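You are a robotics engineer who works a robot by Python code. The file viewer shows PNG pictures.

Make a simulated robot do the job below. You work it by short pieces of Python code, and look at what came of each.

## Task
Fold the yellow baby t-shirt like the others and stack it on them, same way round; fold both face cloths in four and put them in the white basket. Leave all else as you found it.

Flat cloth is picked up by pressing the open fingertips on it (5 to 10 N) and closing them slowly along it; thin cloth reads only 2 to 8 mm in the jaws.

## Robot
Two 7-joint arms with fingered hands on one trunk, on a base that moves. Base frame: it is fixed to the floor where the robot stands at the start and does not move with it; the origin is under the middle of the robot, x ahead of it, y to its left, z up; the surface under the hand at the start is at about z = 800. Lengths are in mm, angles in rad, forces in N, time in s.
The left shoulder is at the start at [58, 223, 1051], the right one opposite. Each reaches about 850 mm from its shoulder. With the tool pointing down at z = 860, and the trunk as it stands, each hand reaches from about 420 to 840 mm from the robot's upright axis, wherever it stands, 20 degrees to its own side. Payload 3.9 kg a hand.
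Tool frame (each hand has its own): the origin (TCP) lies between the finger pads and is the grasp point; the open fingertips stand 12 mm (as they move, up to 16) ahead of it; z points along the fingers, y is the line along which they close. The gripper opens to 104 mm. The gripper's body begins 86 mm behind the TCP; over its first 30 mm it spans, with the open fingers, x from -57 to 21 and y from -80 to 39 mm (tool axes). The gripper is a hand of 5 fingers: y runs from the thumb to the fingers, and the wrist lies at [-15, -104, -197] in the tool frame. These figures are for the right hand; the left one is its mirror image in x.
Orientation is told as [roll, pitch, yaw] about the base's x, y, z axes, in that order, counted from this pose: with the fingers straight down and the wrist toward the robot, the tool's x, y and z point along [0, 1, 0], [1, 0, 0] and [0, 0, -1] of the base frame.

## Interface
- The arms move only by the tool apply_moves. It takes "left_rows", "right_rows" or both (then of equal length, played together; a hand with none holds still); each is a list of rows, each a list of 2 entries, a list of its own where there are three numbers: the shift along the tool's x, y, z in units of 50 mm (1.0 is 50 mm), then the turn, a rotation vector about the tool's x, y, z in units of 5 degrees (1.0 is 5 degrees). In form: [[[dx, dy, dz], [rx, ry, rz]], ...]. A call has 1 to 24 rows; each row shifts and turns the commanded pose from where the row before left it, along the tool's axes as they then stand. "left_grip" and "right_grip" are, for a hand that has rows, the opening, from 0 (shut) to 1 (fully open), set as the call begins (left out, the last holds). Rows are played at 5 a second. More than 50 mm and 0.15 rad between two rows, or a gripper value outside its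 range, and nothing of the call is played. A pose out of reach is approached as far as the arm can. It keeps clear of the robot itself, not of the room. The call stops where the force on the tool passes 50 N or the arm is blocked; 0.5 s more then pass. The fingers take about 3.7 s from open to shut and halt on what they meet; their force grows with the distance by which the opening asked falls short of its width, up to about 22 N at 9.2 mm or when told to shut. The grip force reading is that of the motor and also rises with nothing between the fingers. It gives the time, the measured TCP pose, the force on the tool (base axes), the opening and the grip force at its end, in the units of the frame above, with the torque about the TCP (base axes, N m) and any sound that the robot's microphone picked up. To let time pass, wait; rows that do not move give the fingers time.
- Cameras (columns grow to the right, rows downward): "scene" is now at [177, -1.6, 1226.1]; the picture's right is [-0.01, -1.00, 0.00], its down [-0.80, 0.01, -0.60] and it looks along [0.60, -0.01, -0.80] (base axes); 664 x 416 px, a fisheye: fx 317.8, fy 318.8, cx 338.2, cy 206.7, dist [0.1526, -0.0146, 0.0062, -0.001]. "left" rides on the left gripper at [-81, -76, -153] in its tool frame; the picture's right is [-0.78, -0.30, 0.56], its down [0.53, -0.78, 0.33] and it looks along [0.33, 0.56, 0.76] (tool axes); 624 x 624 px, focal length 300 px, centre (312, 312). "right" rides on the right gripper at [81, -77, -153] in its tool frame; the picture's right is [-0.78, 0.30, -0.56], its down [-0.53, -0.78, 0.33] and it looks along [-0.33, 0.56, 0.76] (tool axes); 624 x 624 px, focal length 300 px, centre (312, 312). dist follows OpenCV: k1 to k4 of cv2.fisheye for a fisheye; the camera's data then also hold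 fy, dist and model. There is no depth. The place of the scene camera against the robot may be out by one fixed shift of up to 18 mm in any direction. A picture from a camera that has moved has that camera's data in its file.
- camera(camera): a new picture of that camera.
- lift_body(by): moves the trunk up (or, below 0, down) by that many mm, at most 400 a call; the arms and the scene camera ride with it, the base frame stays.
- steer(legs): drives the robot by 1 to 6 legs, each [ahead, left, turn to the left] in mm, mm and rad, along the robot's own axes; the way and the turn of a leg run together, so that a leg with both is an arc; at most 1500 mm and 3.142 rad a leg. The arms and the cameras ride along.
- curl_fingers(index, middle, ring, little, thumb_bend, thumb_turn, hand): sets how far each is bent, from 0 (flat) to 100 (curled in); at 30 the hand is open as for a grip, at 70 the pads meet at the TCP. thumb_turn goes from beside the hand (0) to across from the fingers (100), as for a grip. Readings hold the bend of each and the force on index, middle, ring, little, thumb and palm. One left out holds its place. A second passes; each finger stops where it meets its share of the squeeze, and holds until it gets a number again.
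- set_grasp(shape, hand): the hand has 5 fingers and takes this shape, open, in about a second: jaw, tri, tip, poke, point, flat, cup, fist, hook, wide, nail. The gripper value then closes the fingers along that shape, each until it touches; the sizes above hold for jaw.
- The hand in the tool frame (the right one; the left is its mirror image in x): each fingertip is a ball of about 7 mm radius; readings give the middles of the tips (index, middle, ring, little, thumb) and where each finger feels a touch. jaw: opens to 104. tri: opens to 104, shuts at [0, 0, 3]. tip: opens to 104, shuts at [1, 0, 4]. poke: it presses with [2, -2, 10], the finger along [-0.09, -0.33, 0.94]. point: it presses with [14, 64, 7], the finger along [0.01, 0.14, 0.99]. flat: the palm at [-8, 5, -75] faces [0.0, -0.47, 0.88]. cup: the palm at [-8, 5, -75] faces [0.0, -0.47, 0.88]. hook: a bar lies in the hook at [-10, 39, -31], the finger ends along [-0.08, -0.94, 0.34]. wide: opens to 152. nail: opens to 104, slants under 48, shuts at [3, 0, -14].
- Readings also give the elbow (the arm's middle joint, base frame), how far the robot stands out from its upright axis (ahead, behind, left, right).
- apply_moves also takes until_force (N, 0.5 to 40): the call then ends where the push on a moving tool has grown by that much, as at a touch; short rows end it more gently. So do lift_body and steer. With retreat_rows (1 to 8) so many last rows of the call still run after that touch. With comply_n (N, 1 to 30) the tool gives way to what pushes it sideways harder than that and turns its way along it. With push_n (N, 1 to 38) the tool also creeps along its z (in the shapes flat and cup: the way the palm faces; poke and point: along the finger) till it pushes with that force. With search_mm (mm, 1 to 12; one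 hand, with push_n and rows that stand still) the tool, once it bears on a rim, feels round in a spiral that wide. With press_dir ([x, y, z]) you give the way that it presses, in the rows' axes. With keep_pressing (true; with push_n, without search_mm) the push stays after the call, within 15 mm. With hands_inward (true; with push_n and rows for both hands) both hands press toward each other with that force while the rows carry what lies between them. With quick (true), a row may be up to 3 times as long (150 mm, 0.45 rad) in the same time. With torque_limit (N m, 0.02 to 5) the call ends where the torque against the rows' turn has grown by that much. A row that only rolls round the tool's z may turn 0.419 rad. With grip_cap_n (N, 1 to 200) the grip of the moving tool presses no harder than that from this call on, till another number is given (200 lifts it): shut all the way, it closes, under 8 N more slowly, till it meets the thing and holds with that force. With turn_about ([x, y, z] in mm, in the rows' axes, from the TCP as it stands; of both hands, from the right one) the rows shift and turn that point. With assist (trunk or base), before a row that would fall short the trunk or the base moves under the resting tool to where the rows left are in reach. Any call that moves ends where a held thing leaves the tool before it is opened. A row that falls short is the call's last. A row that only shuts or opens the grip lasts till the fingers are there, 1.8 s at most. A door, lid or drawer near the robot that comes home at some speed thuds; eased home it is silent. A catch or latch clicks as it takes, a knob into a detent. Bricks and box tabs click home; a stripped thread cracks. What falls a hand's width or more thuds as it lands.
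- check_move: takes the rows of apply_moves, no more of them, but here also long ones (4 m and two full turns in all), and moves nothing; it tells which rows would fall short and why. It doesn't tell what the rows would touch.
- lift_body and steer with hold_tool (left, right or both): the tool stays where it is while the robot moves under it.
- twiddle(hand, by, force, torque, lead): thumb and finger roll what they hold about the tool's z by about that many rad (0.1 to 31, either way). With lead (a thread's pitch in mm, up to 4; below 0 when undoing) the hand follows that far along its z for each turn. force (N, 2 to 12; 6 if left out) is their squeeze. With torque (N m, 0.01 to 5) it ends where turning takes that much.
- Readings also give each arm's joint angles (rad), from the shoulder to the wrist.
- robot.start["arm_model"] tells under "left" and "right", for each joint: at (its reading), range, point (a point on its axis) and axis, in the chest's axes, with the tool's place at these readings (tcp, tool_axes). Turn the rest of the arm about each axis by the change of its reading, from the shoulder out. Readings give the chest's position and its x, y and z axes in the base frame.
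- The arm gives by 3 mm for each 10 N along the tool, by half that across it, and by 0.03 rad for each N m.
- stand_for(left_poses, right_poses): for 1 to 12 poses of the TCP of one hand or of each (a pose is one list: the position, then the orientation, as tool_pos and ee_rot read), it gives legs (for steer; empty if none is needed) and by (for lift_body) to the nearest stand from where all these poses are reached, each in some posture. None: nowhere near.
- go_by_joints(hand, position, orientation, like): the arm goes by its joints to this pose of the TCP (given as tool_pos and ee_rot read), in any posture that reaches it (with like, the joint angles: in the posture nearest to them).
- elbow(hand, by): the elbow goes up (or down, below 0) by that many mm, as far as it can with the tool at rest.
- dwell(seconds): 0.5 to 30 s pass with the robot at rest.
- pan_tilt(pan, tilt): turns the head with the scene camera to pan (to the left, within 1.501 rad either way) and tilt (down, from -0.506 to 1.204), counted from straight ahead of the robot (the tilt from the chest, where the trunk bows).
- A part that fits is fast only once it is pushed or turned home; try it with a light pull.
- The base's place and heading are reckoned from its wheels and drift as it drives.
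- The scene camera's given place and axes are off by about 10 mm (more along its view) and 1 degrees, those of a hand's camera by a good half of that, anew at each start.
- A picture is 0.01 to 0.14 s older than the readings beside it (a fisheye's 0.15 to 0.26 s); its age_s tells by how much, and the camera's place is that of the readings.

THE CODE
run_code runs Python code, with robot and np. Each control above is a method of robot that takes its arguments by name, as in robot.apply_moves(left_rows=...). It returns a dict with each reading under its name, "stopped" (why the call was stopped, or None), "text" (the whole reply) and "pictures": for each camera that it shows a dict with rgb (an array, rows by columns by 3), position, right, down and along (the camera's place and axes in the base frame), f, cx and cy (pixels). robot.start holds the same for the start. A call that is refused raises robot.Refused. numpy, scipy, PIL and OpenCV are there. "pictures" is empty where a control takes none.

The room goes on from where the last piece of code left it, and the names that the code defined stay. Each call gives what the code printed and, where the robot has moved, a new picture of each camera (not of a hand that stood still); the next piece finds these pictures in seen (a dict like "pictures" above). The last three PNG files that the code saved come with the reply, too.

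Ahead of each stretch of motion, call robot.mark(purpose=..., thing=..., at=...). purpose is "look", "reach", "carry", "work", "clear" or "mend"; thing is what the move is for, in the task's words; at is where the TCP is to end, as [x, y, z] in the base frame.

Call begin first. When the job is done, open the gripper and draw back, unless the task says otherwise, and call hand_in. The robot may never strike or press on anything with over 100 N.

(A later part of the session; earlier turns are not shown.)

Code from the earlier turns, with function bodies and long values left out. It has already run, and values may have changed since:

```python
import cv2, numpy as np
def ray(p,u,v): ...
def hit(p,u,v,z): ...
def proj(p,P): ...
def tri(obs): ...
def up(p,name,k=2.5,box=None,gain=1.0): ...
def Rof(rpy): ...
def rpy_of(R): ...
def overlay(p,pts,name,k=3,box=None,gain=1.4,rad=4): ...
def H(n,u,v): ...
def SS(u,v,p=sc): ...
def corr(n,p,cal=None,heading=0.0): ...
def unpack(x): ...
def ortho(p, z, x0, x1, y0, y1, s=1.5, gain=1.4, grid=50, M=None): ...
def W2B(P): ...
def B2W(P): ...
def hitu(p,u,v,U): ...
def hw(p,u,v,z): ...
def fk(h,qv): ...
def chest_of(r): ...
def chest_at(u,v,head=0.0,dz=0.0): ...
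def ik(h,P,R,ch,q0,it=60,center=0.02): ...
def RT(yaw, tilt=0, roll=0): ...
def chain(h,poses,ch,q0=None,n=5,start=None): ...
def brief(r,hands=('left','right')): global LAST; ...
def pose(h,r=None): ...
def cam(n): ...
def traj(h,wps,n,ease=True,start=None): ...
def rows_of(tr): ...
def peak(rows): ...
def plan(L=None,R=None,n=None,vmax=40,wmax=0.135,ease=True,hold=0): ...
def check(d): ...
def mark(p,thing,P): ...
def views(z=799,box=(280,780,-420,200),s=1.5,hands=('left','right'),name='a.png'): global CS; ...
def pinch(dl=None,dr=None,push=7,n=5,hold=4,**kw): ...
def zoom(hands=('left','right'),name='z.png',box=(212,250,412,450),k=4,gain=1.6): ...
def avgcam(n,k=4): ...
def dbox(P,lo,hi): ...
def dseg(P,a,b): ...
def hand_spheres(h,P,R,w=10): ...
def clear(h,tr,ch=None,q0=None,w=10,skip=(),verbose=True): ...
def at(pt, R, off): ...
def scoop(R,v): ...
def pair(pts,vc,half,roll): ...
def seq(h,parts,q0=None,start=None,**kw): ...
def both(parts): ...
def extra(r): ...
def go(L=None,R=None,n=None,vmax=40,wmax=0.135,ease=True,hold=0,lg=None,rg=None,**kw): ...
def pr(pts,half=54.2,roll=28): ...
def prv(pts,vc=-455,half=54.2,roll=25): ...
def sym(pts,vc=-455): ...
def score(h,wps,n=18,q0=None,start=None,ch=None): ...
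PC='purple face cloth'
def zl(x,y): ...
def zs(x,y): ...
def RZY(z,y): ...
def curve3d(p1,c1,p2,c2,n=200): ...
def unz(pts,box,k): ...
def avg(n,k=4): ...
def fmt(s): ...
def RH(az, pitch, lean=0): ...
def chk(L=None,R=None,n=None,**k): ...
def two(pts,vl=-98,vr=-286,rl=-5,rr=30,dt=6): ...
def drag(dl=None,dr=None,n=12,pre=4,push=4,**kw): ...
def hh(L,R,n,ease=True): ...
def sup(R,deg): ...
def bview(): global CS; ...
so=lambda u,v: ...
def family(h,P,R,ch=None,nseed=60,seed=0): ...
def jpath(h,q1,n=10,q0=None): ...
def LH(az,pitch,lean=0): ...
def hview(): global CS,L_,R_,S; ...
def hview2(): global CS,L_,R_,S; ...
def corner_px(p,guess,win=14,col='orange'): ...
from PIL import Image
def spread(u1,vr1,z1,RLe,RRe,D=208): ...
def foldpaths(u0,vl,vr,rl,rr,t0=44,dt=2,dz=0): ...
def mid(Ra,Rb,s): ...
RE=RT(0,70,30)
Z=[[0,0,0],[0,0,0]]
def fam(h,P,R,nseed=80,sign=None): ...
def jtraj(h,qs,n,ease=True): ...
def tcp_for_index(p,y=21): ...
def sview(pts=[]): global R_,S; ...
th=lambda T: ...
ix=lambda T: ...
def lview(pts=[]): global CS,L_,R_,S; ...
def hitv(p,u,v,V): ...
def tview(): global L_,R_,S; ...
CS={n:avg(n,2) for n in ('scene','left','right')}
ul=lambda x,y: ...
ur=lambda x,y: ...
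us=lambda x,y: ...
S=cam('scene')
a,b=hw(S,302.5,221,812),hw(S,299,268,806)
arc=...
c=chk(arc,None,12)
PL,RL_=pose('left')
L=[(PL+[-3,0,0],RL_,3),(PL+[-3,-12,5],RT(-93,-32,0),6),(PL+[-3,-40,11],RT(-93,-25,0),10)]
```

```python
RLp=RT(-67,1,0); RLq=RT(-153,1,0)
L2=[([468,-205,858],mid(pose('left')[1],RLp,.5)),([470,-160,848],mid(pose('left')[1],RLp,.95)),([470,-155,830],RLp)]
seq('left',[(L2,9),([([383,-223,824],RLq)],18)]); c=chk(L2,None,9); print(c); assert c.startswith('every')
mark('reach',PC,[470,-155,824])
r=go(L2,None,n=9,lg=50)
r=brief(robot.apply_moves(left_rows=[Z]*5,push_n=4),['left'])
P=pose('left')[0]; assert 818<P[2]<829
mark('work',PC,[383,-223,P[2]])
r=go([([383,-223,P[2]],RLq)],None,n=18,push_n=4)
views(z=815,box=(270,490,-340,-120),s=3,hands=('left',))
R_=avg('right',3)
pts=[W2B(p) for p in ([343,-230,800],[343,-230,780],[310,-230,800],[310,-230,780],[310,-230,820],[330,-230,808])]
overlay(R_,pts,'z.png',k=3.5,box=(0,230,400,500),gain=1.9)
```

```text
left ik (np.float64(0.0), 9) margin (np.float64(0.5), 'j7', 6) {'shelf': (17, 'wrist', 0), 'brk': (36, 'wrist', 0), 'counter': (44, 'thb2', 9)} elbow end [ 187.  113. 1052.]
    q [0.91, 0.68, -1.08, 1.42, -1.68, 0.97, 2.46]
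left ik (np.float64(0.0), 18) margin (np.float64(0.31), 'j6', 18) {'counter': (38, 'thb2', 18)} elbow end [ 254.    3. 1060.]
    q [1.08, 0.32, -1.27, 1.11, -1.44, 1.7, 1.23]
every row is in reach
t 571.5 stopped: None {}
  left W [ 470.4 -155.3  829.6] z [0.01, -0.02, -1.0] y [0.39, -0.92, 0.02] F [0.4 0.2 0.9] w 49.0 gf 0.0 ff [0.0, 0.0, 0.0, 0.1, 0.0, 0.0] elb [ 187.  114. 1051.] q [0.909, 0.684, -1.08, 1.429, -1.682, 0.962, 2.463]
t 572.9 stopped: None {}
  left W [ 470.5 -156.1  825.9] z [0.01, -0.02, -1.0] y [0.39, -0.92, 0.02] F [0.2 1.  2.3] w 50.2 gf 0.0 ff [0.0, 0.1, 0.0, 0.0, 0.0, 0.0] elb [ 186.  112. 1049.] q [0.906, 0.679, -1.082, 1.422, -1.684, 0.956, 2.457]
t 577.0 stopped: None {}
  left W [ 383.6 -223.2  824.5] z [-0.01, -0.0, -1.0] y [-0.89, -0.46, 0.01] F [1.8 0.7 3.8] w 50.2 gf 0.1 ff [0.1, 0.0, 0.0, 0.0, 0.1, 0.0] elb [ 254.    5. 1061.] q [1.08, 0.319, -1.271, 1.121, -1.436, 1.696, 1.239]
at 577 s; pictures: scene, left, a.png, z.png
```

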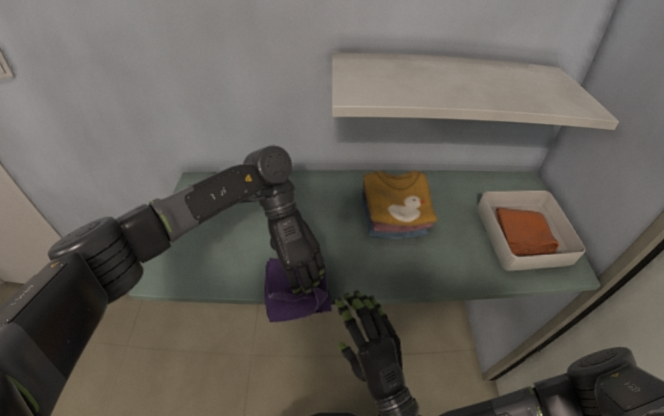

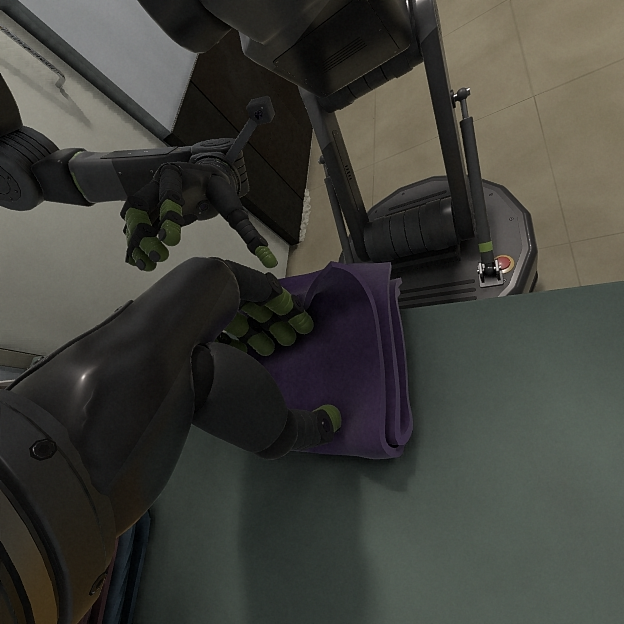

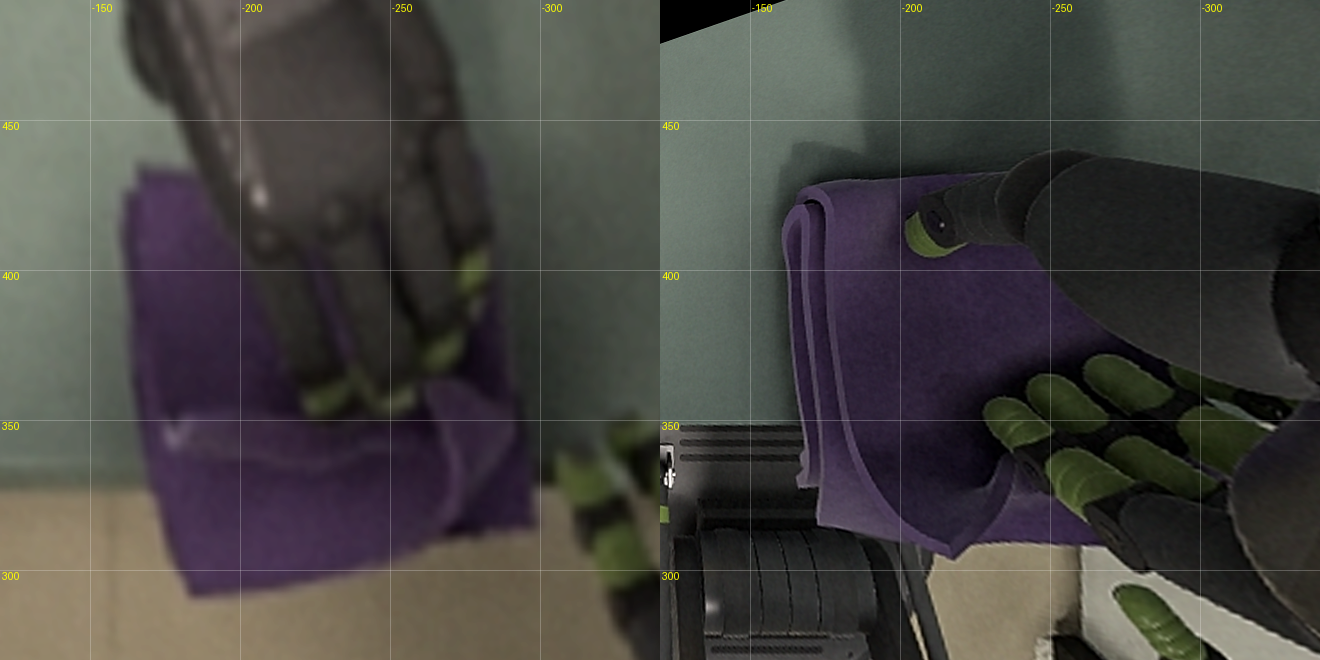

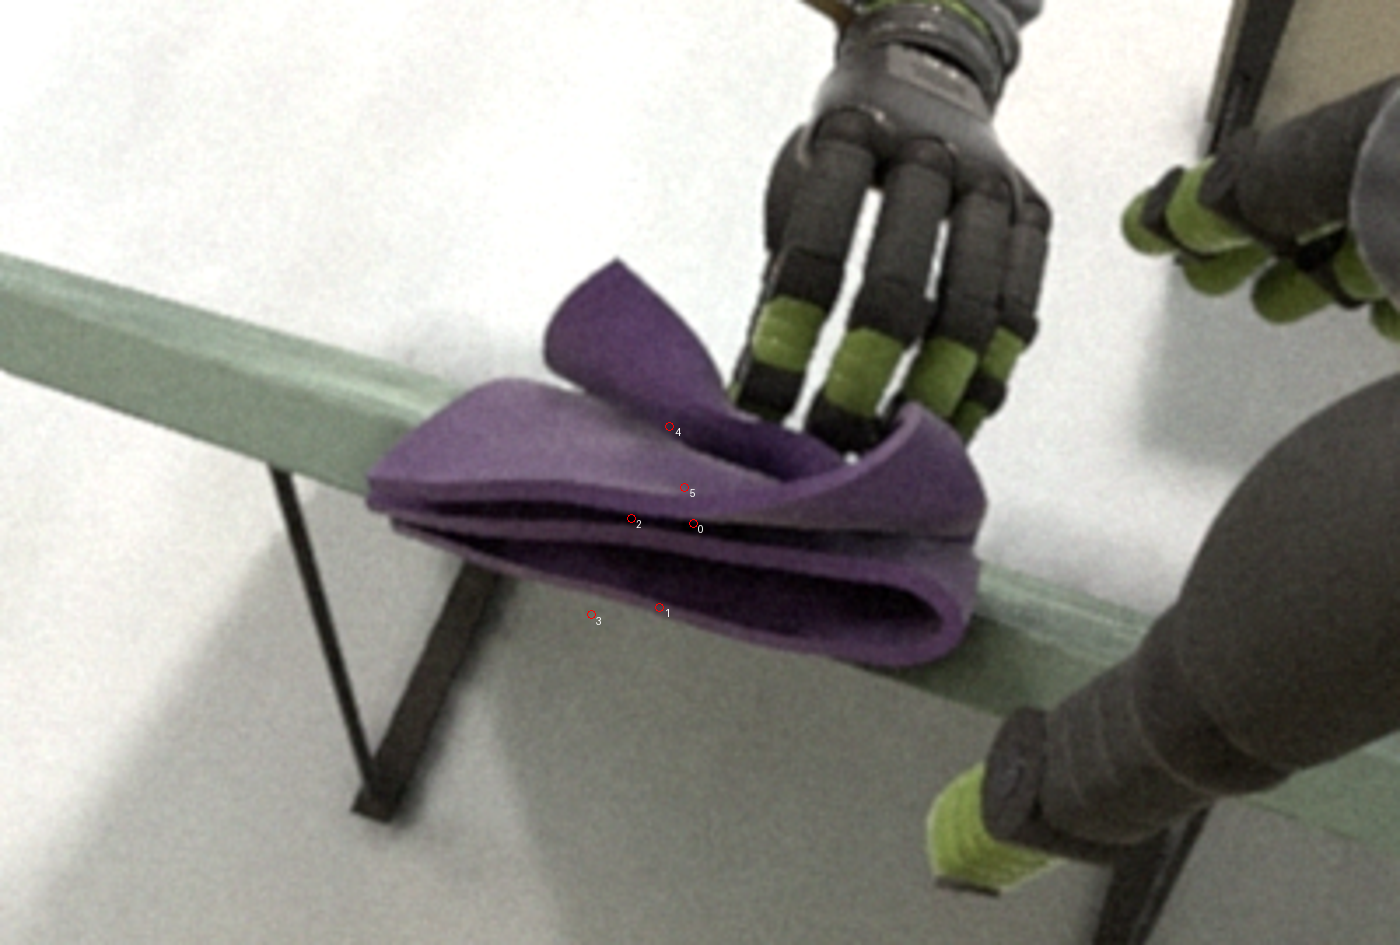

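```python
Ra=pose('left')[1]
La=[([387,-221,845],Ra,2),([402,-170,880],RT(-135,3,-3),6),([405,-100,905],RT(-95,8,-12),11)]
vc=-229
Ra_=[([278,-300,820],RE,5),([283,-265,807],RE,11)]
h_=hh(La,Ra_,11); c=chk(La,Ra_,11); print(h_,c,fmt(score('left',La,11))); assert h_[0]>30 and c.startswith('every')
mark('reach',PC,[338,vc,807])
r=go(La,Ra_,n=11,ease=False,hold=1,rg=72)
R_=avg('right',3); overlay(R_,pts,'z.png',k=3.5,box=(50,230,450,500),gain=1.9)
views(z=815,box=(270,490,-340,-120),s=3,hands=('left',))
```

```text
(65, 'pip', 'tcp', 0) every row is in reach ([2.3, 0.11, 0.29, 0.0], [1.03, 0.76, -1.05, 1.3, -1.17, 1.49, 1.94])
t 579.9 stopped: None {}
  left W [405.5 -99.3 902.9] z [-0.22, -0.12, -0.97] y [-0.09, -0.99, 0.14] F [ 0.5  0.2 -0.5] w 49.6 gf 0.1 ff [0.0, 0.1, 0.1, 0.1, 0.0, 0.1] elb [ 190.  134. 1085.] q [1.025, 0.763, -1.042, 1.3, -1.175, 1.492, 1.936]
  right W [ 282.6 -264.5  806.9] z [0.82, 0.5, -0.29] y [0.34, 0.0, 0.94] F [-0.9 -0.5  0. ] w 74.2 gf 0.1 ff [0.0, 0.1, 0.0, 0.0, 0.0, 0.0] elb [ 106. -631.  929.] q [0.475, 0.386, -1.854, 1.52, -1.656, -1.447, 2.353]
at 580 s; pictures: scene, right, left, z.png, a.png
```

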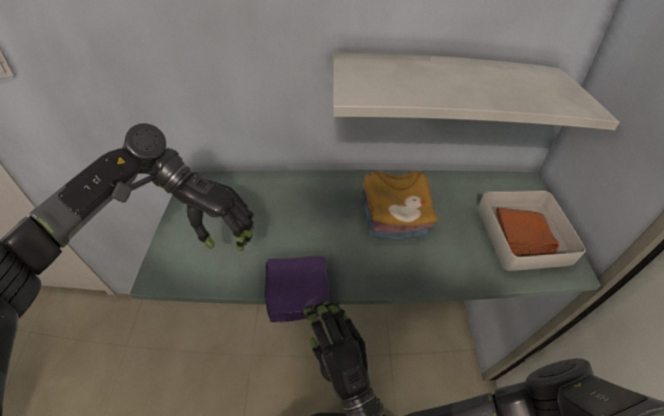

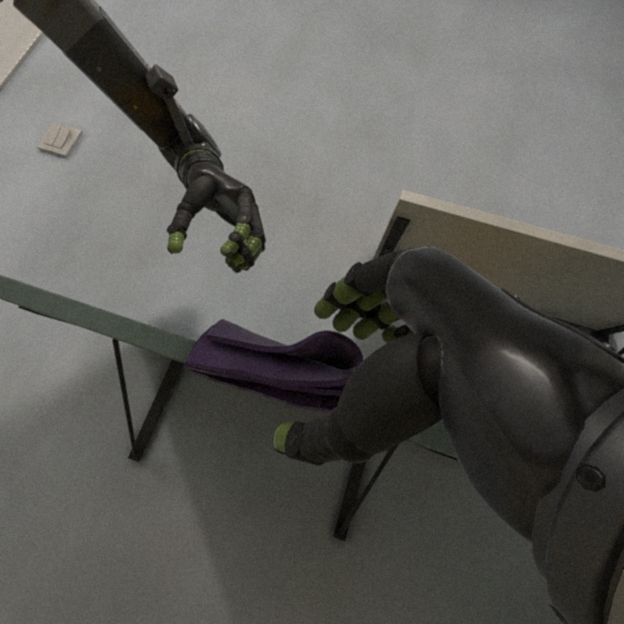

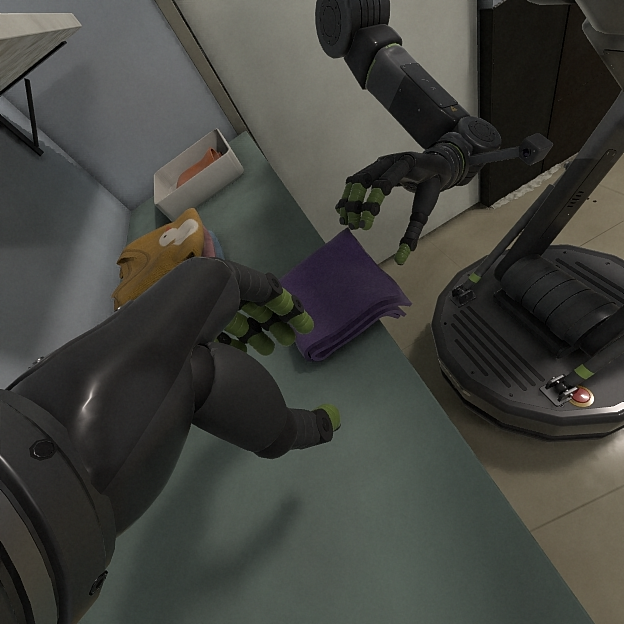

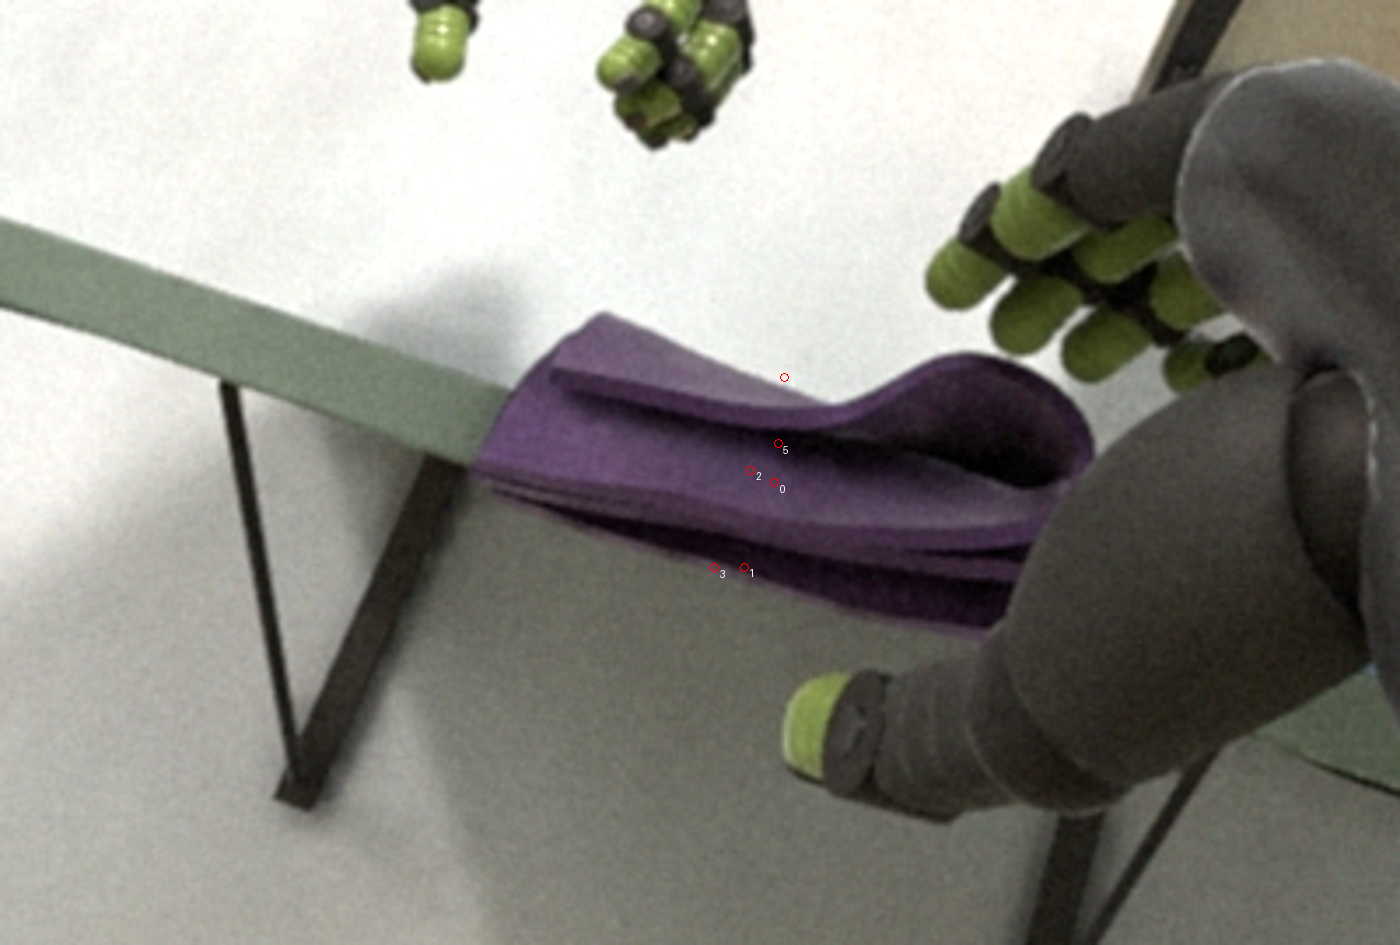

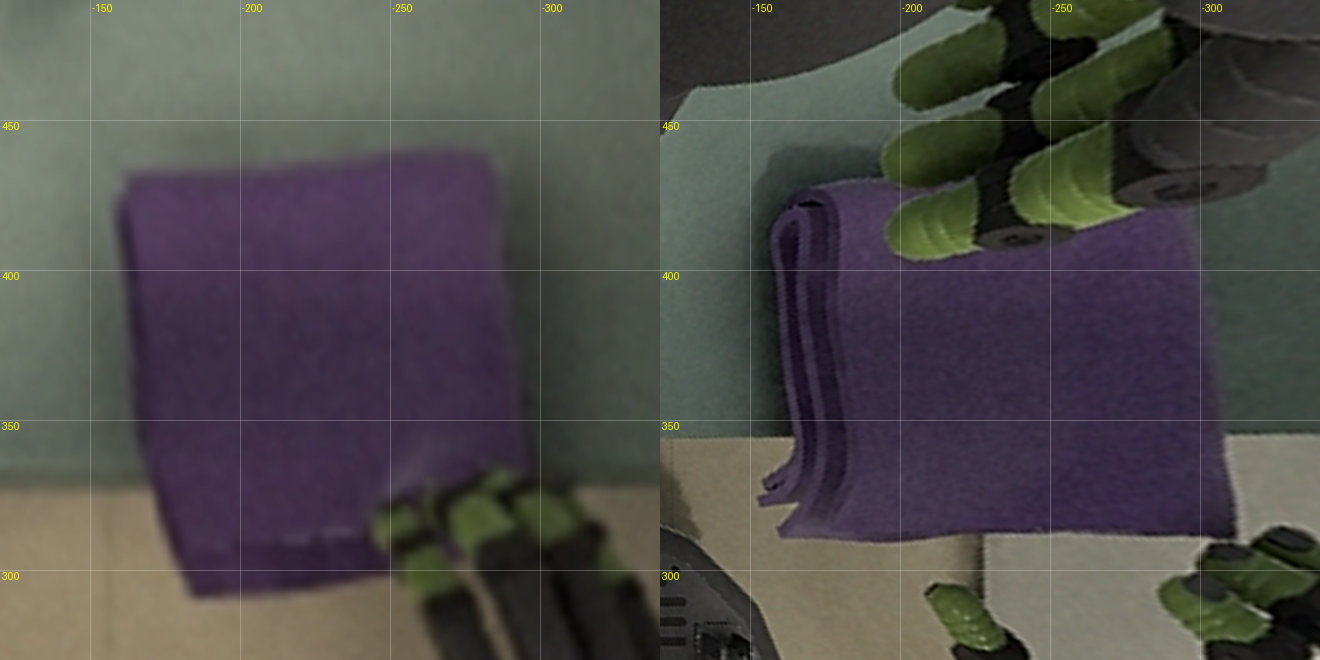

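```python
w=[([305,-246,807],RE),([338,vc,807],RE)]
r=go(None,w,n=6,hold=1)
R_=avg('right',3); L_=cam('left')
W=Image.new('RGB',(1500,800)); W.paste(overlay(R_,[],None,k=3,box=(150,230,450,497),gain=2),(0,0)); W.paste(overlay(L_,[],None,k=4,box=(280,190,430,390),gain=2),(900,0)); W.save('z.png')
```

```text
t 582.0 stopped: None {}
  right W [ 337.8 -228.1  806.7] z [0.81, 0.5, -0.3] y [0.35, 0.0, 0.94] F [-1.1  0.   0. ] w 74.2 gf 0.0 ff [0.0, 0.0, 0.0, 0.0, 0.0, 0.0] elb [ 132. -595.  931.] q [0.548, 0.272, -1.81, 1.379, -1.576, -1.36, 2.412]
at 582 s; pictures: scene, right, z.png
```

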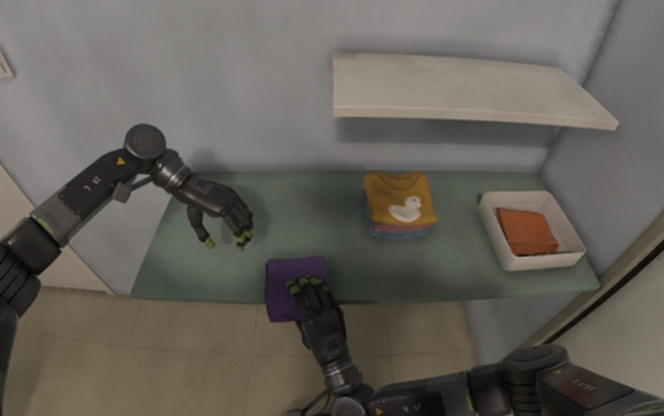

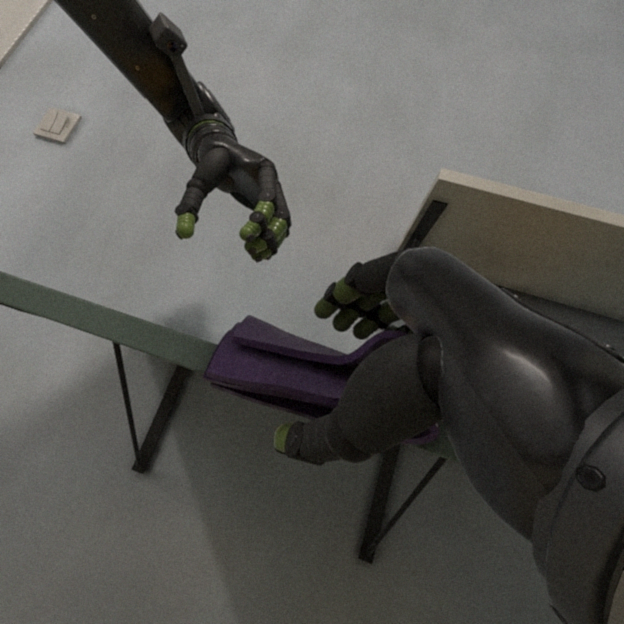

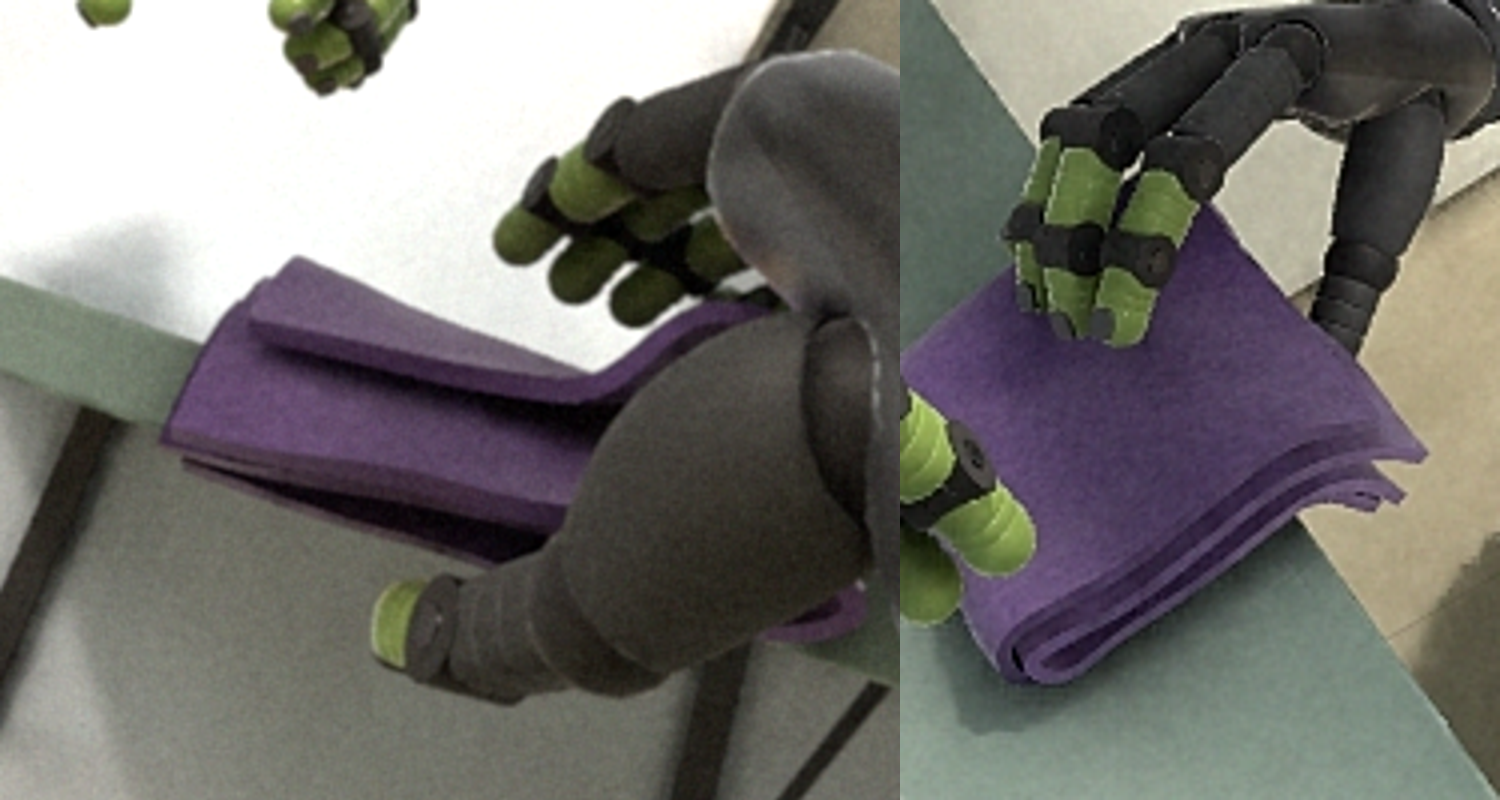

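```python
r=go(None,[([342,-227.5,808],RE,2),([333,-226,818],RE,12)],n=12,ease=False,hold=3,rg=0)
R_=avg('right',3); L_=cam('left')
W=Image.new('RGB',(1500,800)); W.paste(overlay(R_,[],None,k=3,box=(150,230,450,497),gain=2.2),(0,0)); W.paste(overlay(L_,[],None,k=4,box=(280,190,430,390),gain=2),(900,0)); W.save('z.png')
```

```text
t 585.5 stopped: None {}
  right W [ 332.5 -226.1  819.9] z [0.82, 0.5, -0.29] y [0.33, 0.0, 0.94] F [-0.4 -0.3  4.4] w 1.3 gf 22.2 ff [0.0, 0.1, 0.0, 0.0, 0.0, 0.0] elb [ 131. -599.  932.] q [0.546, 0.284, -1.801, 1.433, -1.578, -1.363, 2.358]
at 586 s; pictures: scene, right, z.png
```

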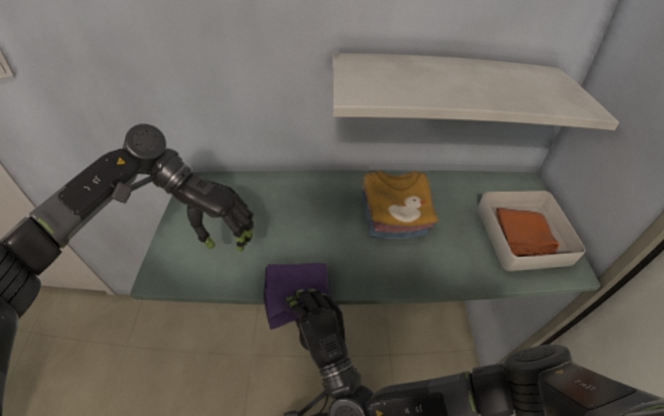

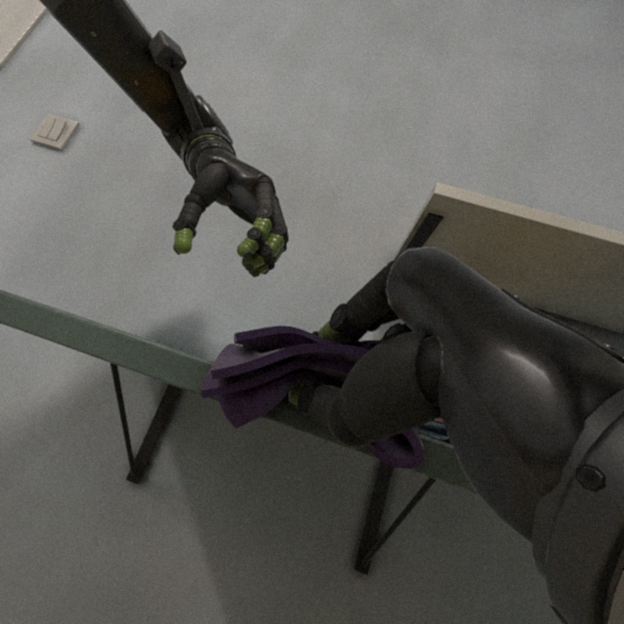

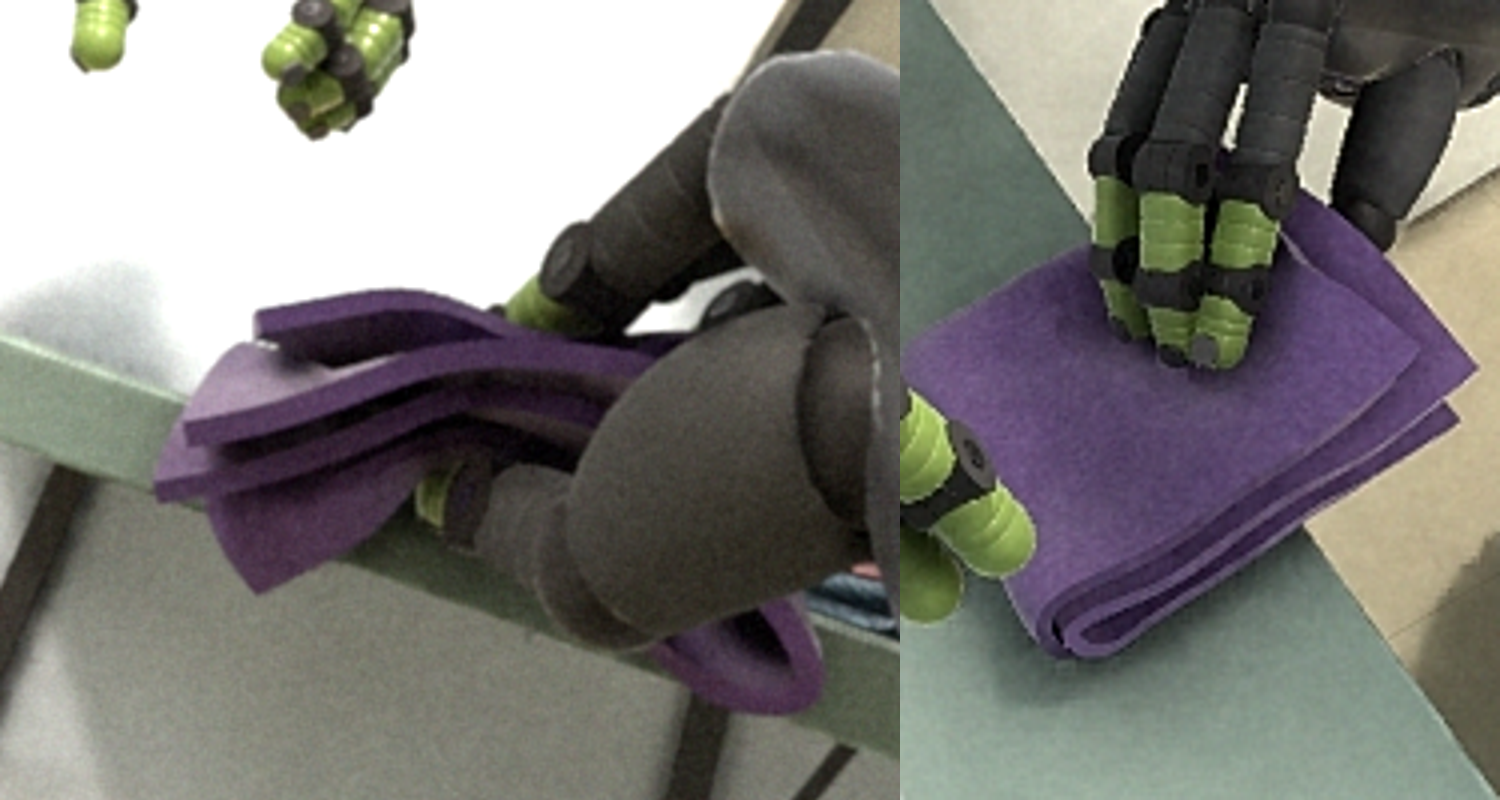

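```python
for t1,z1,t2,z2,u2 in [(46,972,29,992,440),(42,980,24,1000,440),(50,980,32,1010,430),(46,990,25,1020,430),(50,960,36,985,440)]:
    Rc=[([338,-232,865],RT(0,65,30)),([370,-310,z1],RT(0,t1,28)),([u2,-540,z2],RT(0,t2,25)),([500,-764,975],RT(0,37,24))]
    s=score('right',Rc,22); print(fmt(s),hh(None,Rc,22))
```

```text
([11.8, 0.51, 0.19, 0.0], [0.19, 1.19, -0.25, 1.43, -0.68, 0.39, 2.17]) (93, 'tcp', 'tcp', 3)
([10.5, 0.29, 0.16, 0.0], [0.55, 1.37, -0.84, 1.43, 0.11, 0.33, 1.57]) (92, 'pip', 'tcp', 4)
([13.6, 0.84, 0.16, 0.1], [0.14, 1.03, 0.0, 1.43, -1.11, 0.54, 2.43]) (92, 'pip', 'tcp', 4)
([10.4, 0.31, 0.13, 0.1], [0.64, 1.38, -0.95, 1.43, 0.2, 0.33, 1.5]) (92, 'pip', 'tcp', 4)
([12.9, 0.99, 0.07, 0.1], [0.14, 0.97, 0.07, 1.43, -1.22, 0.59, 2.47]) (93, 'tcp', 'tcp', 3)
at 586 s; pictures: none, as the robot has not moved
```

```python
Rc=[([338,-232,865],RT(0,65,30)),([370,-310,980],RT(0,42,28)),([438,-540,1000],RT(0,24,25)),([500,-764,975],RT(0,37,24))]
seq('right',[(Rc,22)]); c=chk(None,Rc,22); print(c); assert c.startswith('every')
mark('carry',PC,[482,-764,855])
r=go(None,Rc,n=22,hold=2)
bview()
```

```text
right ik (np.float64(0.0), 22) margin (np.float64(0.16), 'j4', 9) {'shelf': (45, 'knuck', 20), 'side': (14, 'wrist', 22), 'counter': (28, 'thb2', 0)} elbow end [  25. -842. 1147.]
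    q [0.53, 1.36, -0.81, 1.43, 0.09, 0.33, 1.59]
every row is in reach
t 591.3 stopped: None {}
  right W [ 499.9 -764.8  969.9] z [0.54, 0.41, -0.73] y [0.8, -0.0, 0.59] F [-0.8 -0.1 -0.4] w 1.0 gf 22.3 ff [0.0, 0.0, 0.1, 0.0, 0.1, 0.0] elb [  23. -843. 1144.] q [0.489, 1.361, -0.771, 1.443, 0.056, 0.316, 1.618]
at 592 s; pictures: scene, right, z.png
```

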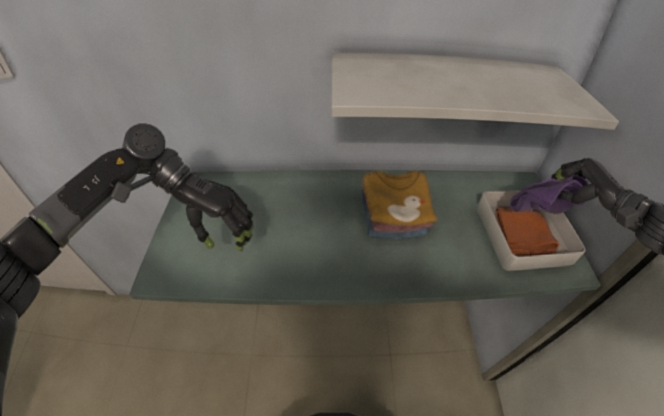

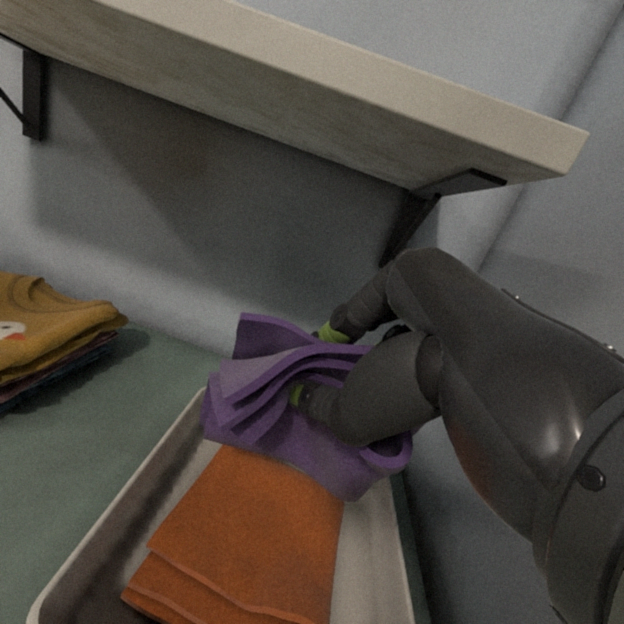

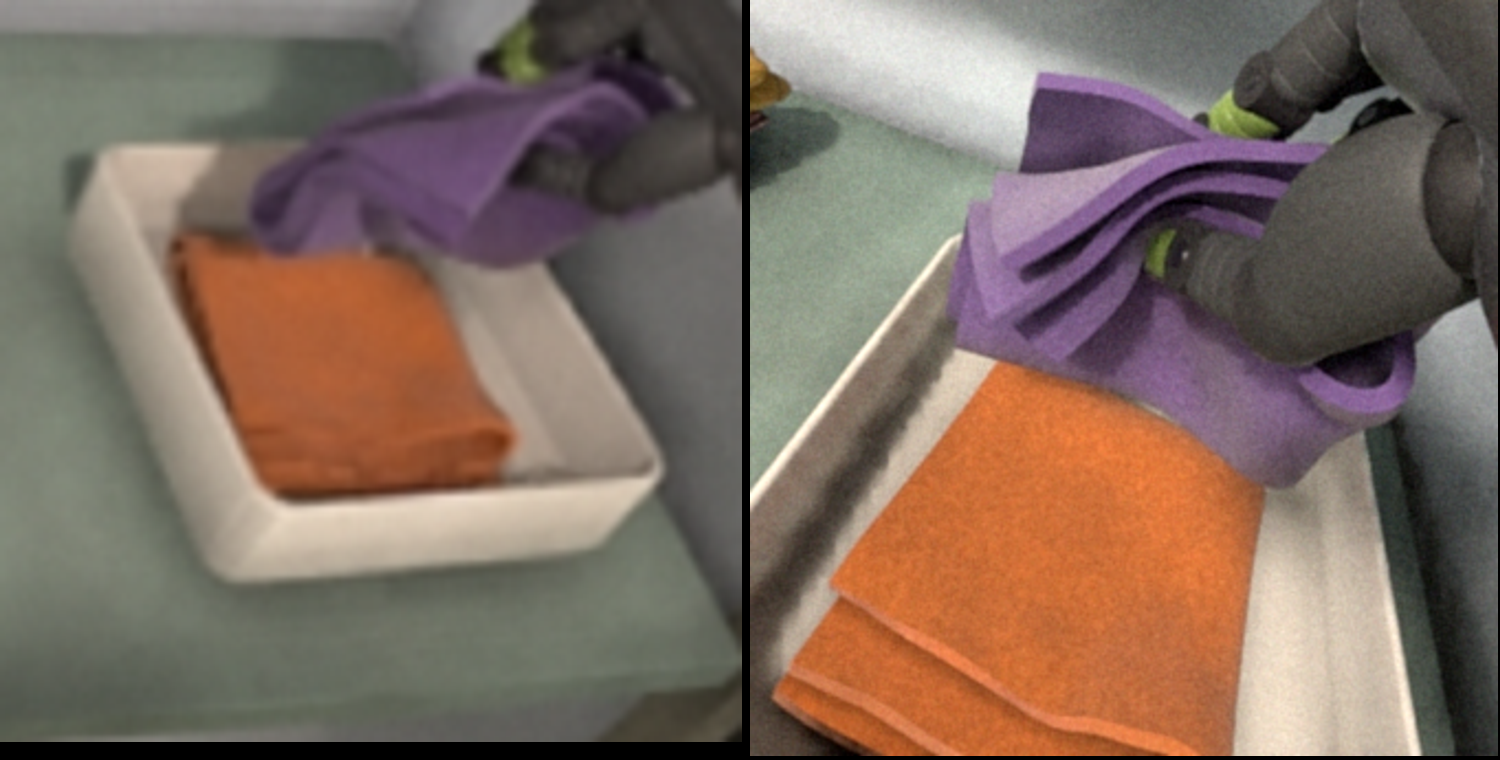

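```python
bview(); S,R_=CS['scene'],CS['right']; L_=avg('left',2)
def us(x,y): return (465+x/5.5-.5,165+y/5.5-.5)
def ur(x,y): return (110+(x-750)/2.2-.5,280+y/2.2-.5)
for nm,a,b in [('spineL',(275,250),(958,348)),('spineR',(500,268),(1280,488)),('corner',(440,255),(1060,358))]:
    X,e=tri([(S,*us(*a)),(R_,*ur(*b))]); print(nm,B2W(X),np.round(e,1))
for a in [(180,238),(415,265),(515,440),(245,430),(265,485)]: print('orange',hw(S,*us(*a),826))
for b in [(833,588),(1230,750),(1262,490),(790,672),(776,690)]: print('orange R',hw(R_,*ur(*b),822))
c=proj(L_,W2B([500,-764,920])); print(c)
overlay(L_,[W2B(p) for p in ([500,-764,970],[500,-764,870],[540,-764,870],[597,-675,855],[400,-675,855])],'a.png',k=8,box=(int(c[0])-75,int(c[1])-60,int(c[0])+75,int(c[1])+70),gain=1.9)
```

```text
spineL [ 502.7 -710.4  885.1] [1.5 1.5]
spineR [ 502.8 -826.1  875. ] [0.2 0.2]
corner [ 462.5 -745.3  931.9] [2.5 2.5]
orange [ 566.2 -714.   826. ]
orange [ 548.4 -830.   826. ]
orange [ 447.4 -833.8  826. ]
orange [ 457.7 -704.7  826. ]
orange [ 430.  -703.3  826. ]
orange R [ 460.9 -703.6  822. ]
orange R [ 458.5 -831.5  822. ]
orange R [ 545.5 -838.5  822. ]
orange R [ 439.9 -705.6  822. ]
orange R [ 435.6 -704.8  822. ]
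[165.2 137.1]
at 592 s; pictures: z.png, a.png
```

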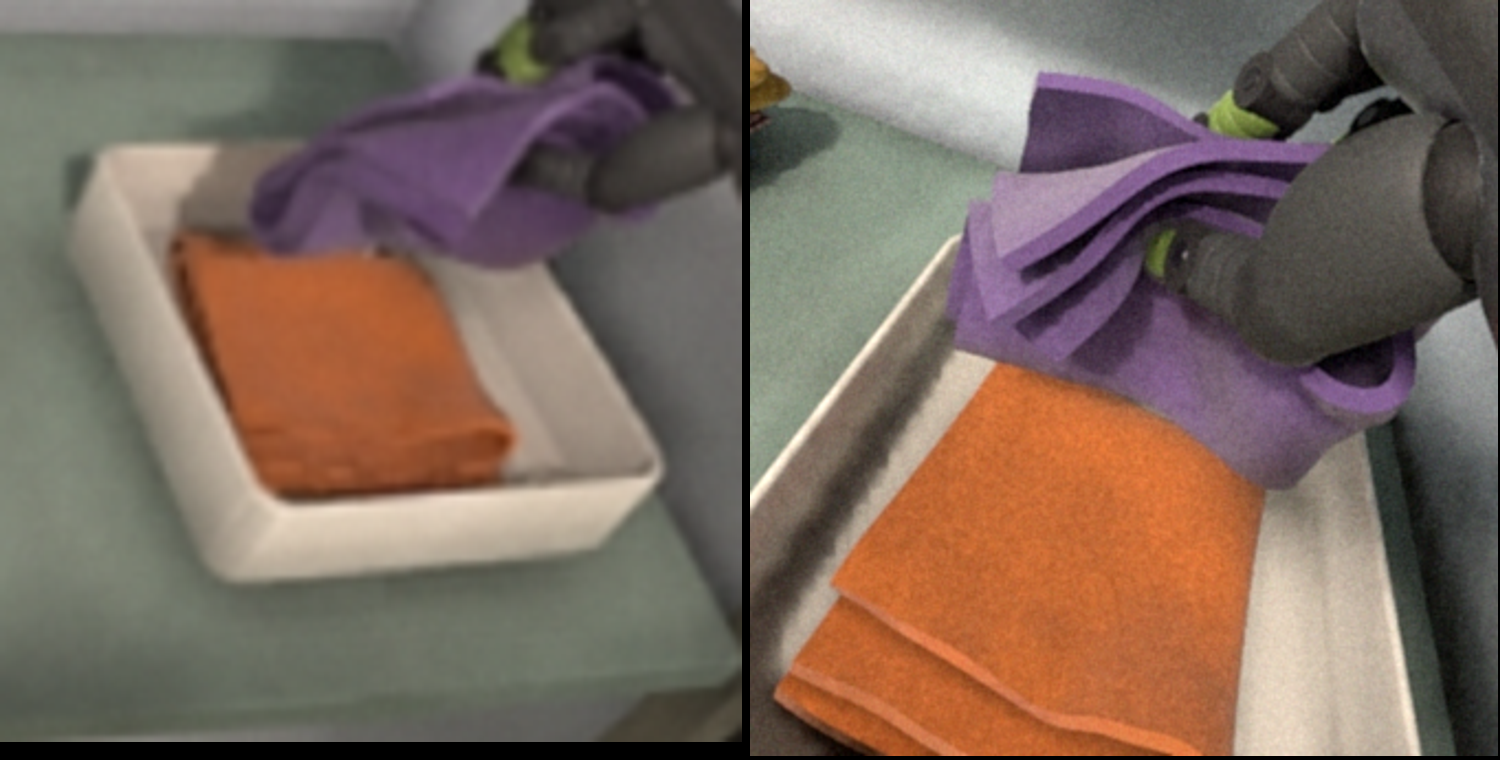

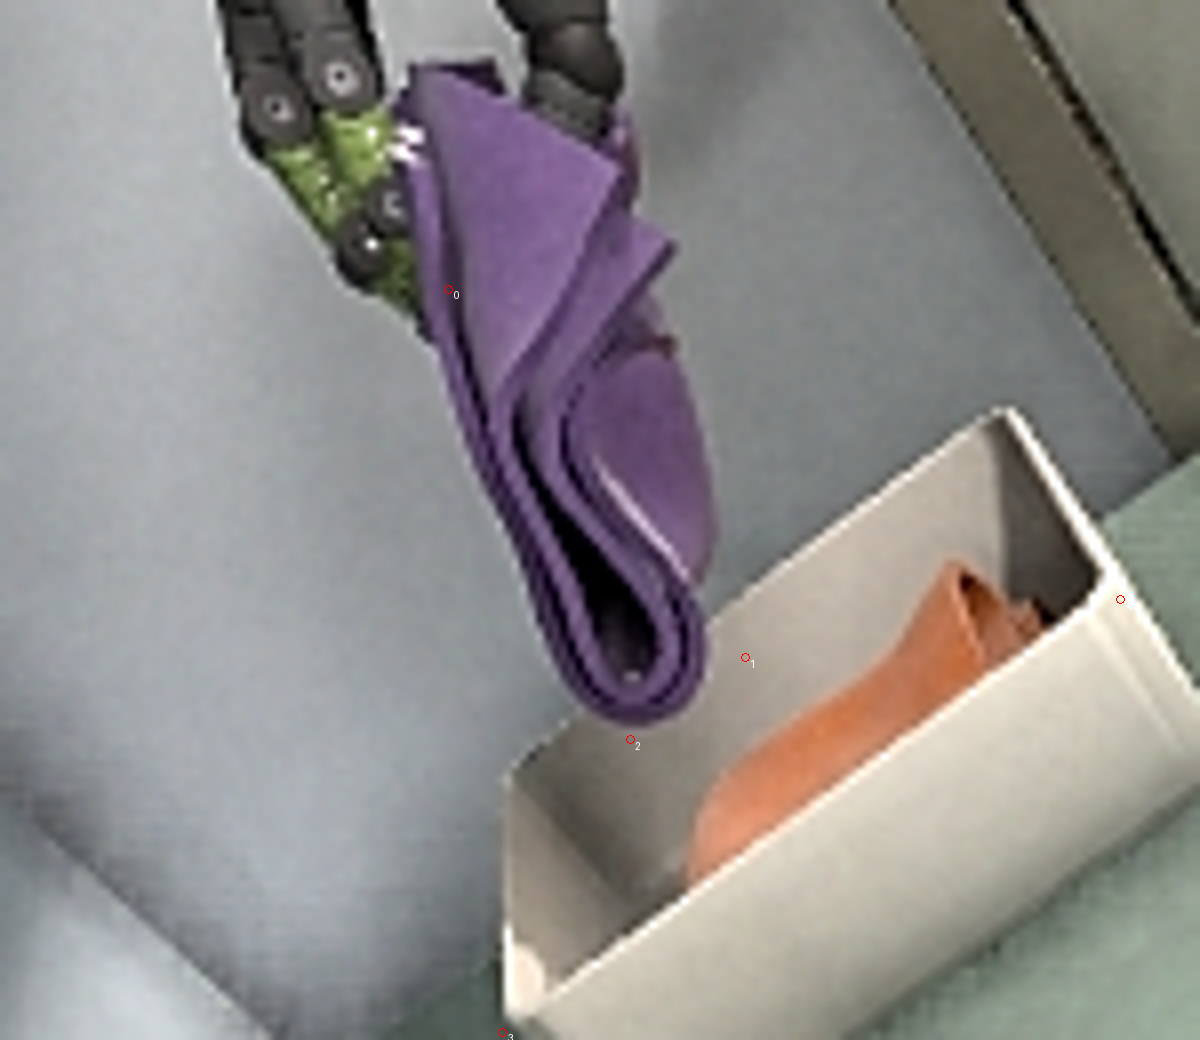

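```python
Rd=[([530,-764,945],RT(0,39,24)),([537,-764,921],RT(0,41,24)),([518,-764,905],RT(0,42,24)),([494,-764,888],RT(0,42,24)),([475,-764,872],RT(0,41,24)),([478,-764,858],RT(0,39,24))]
seq('right',[(Rd,14)]); c=chk(None,Rd,14); print(c)
assert c.startswith('every')
r=go(None,Rd,n=14,hold=1)
bview(); L_=avg('left',2); c=proj(L_,W2B([500,-764,860]))
overlay(L_,[],'a.png',k=8,box=(int(c[0])-70,int(c[1])-65,int(c[0])+80,int(c[1])+65),gain=1.9)
```

```text
right ik (np.float64(0.0), 14) margin (np.float64(1.08), 'j4', 0) {'shelf': (50, 'knuck', 0), 'side': (14, 'wrist', 1), 'counter': (51, 'thb2', 14), 'basket': (7, 'thb', 14)} elbow end [  19. -816. 1062.]
    q [0.21, 1.11, -0.54, 1.24, 0.12, 0.47, 1.29]
every row is in reach
t 595.1 stopped: None {}
  right W [ 478.  -763.   859.5] z [0.58, 0.41, -0.7] y [0.77, -0.0, 0.63] F [-1.2 -0.2  0.3] w 0.6 gf 22.2 ff [0.1, 0.0, 0.0, 0.0, 0.1, 0.0] elb [  18. -816. 1063.] q [0.195, 1.119, -0.538, 1.246, 0.138, 0.475, 1.281]
at 595 s; pictures: scene, right, z.png, a.png
```

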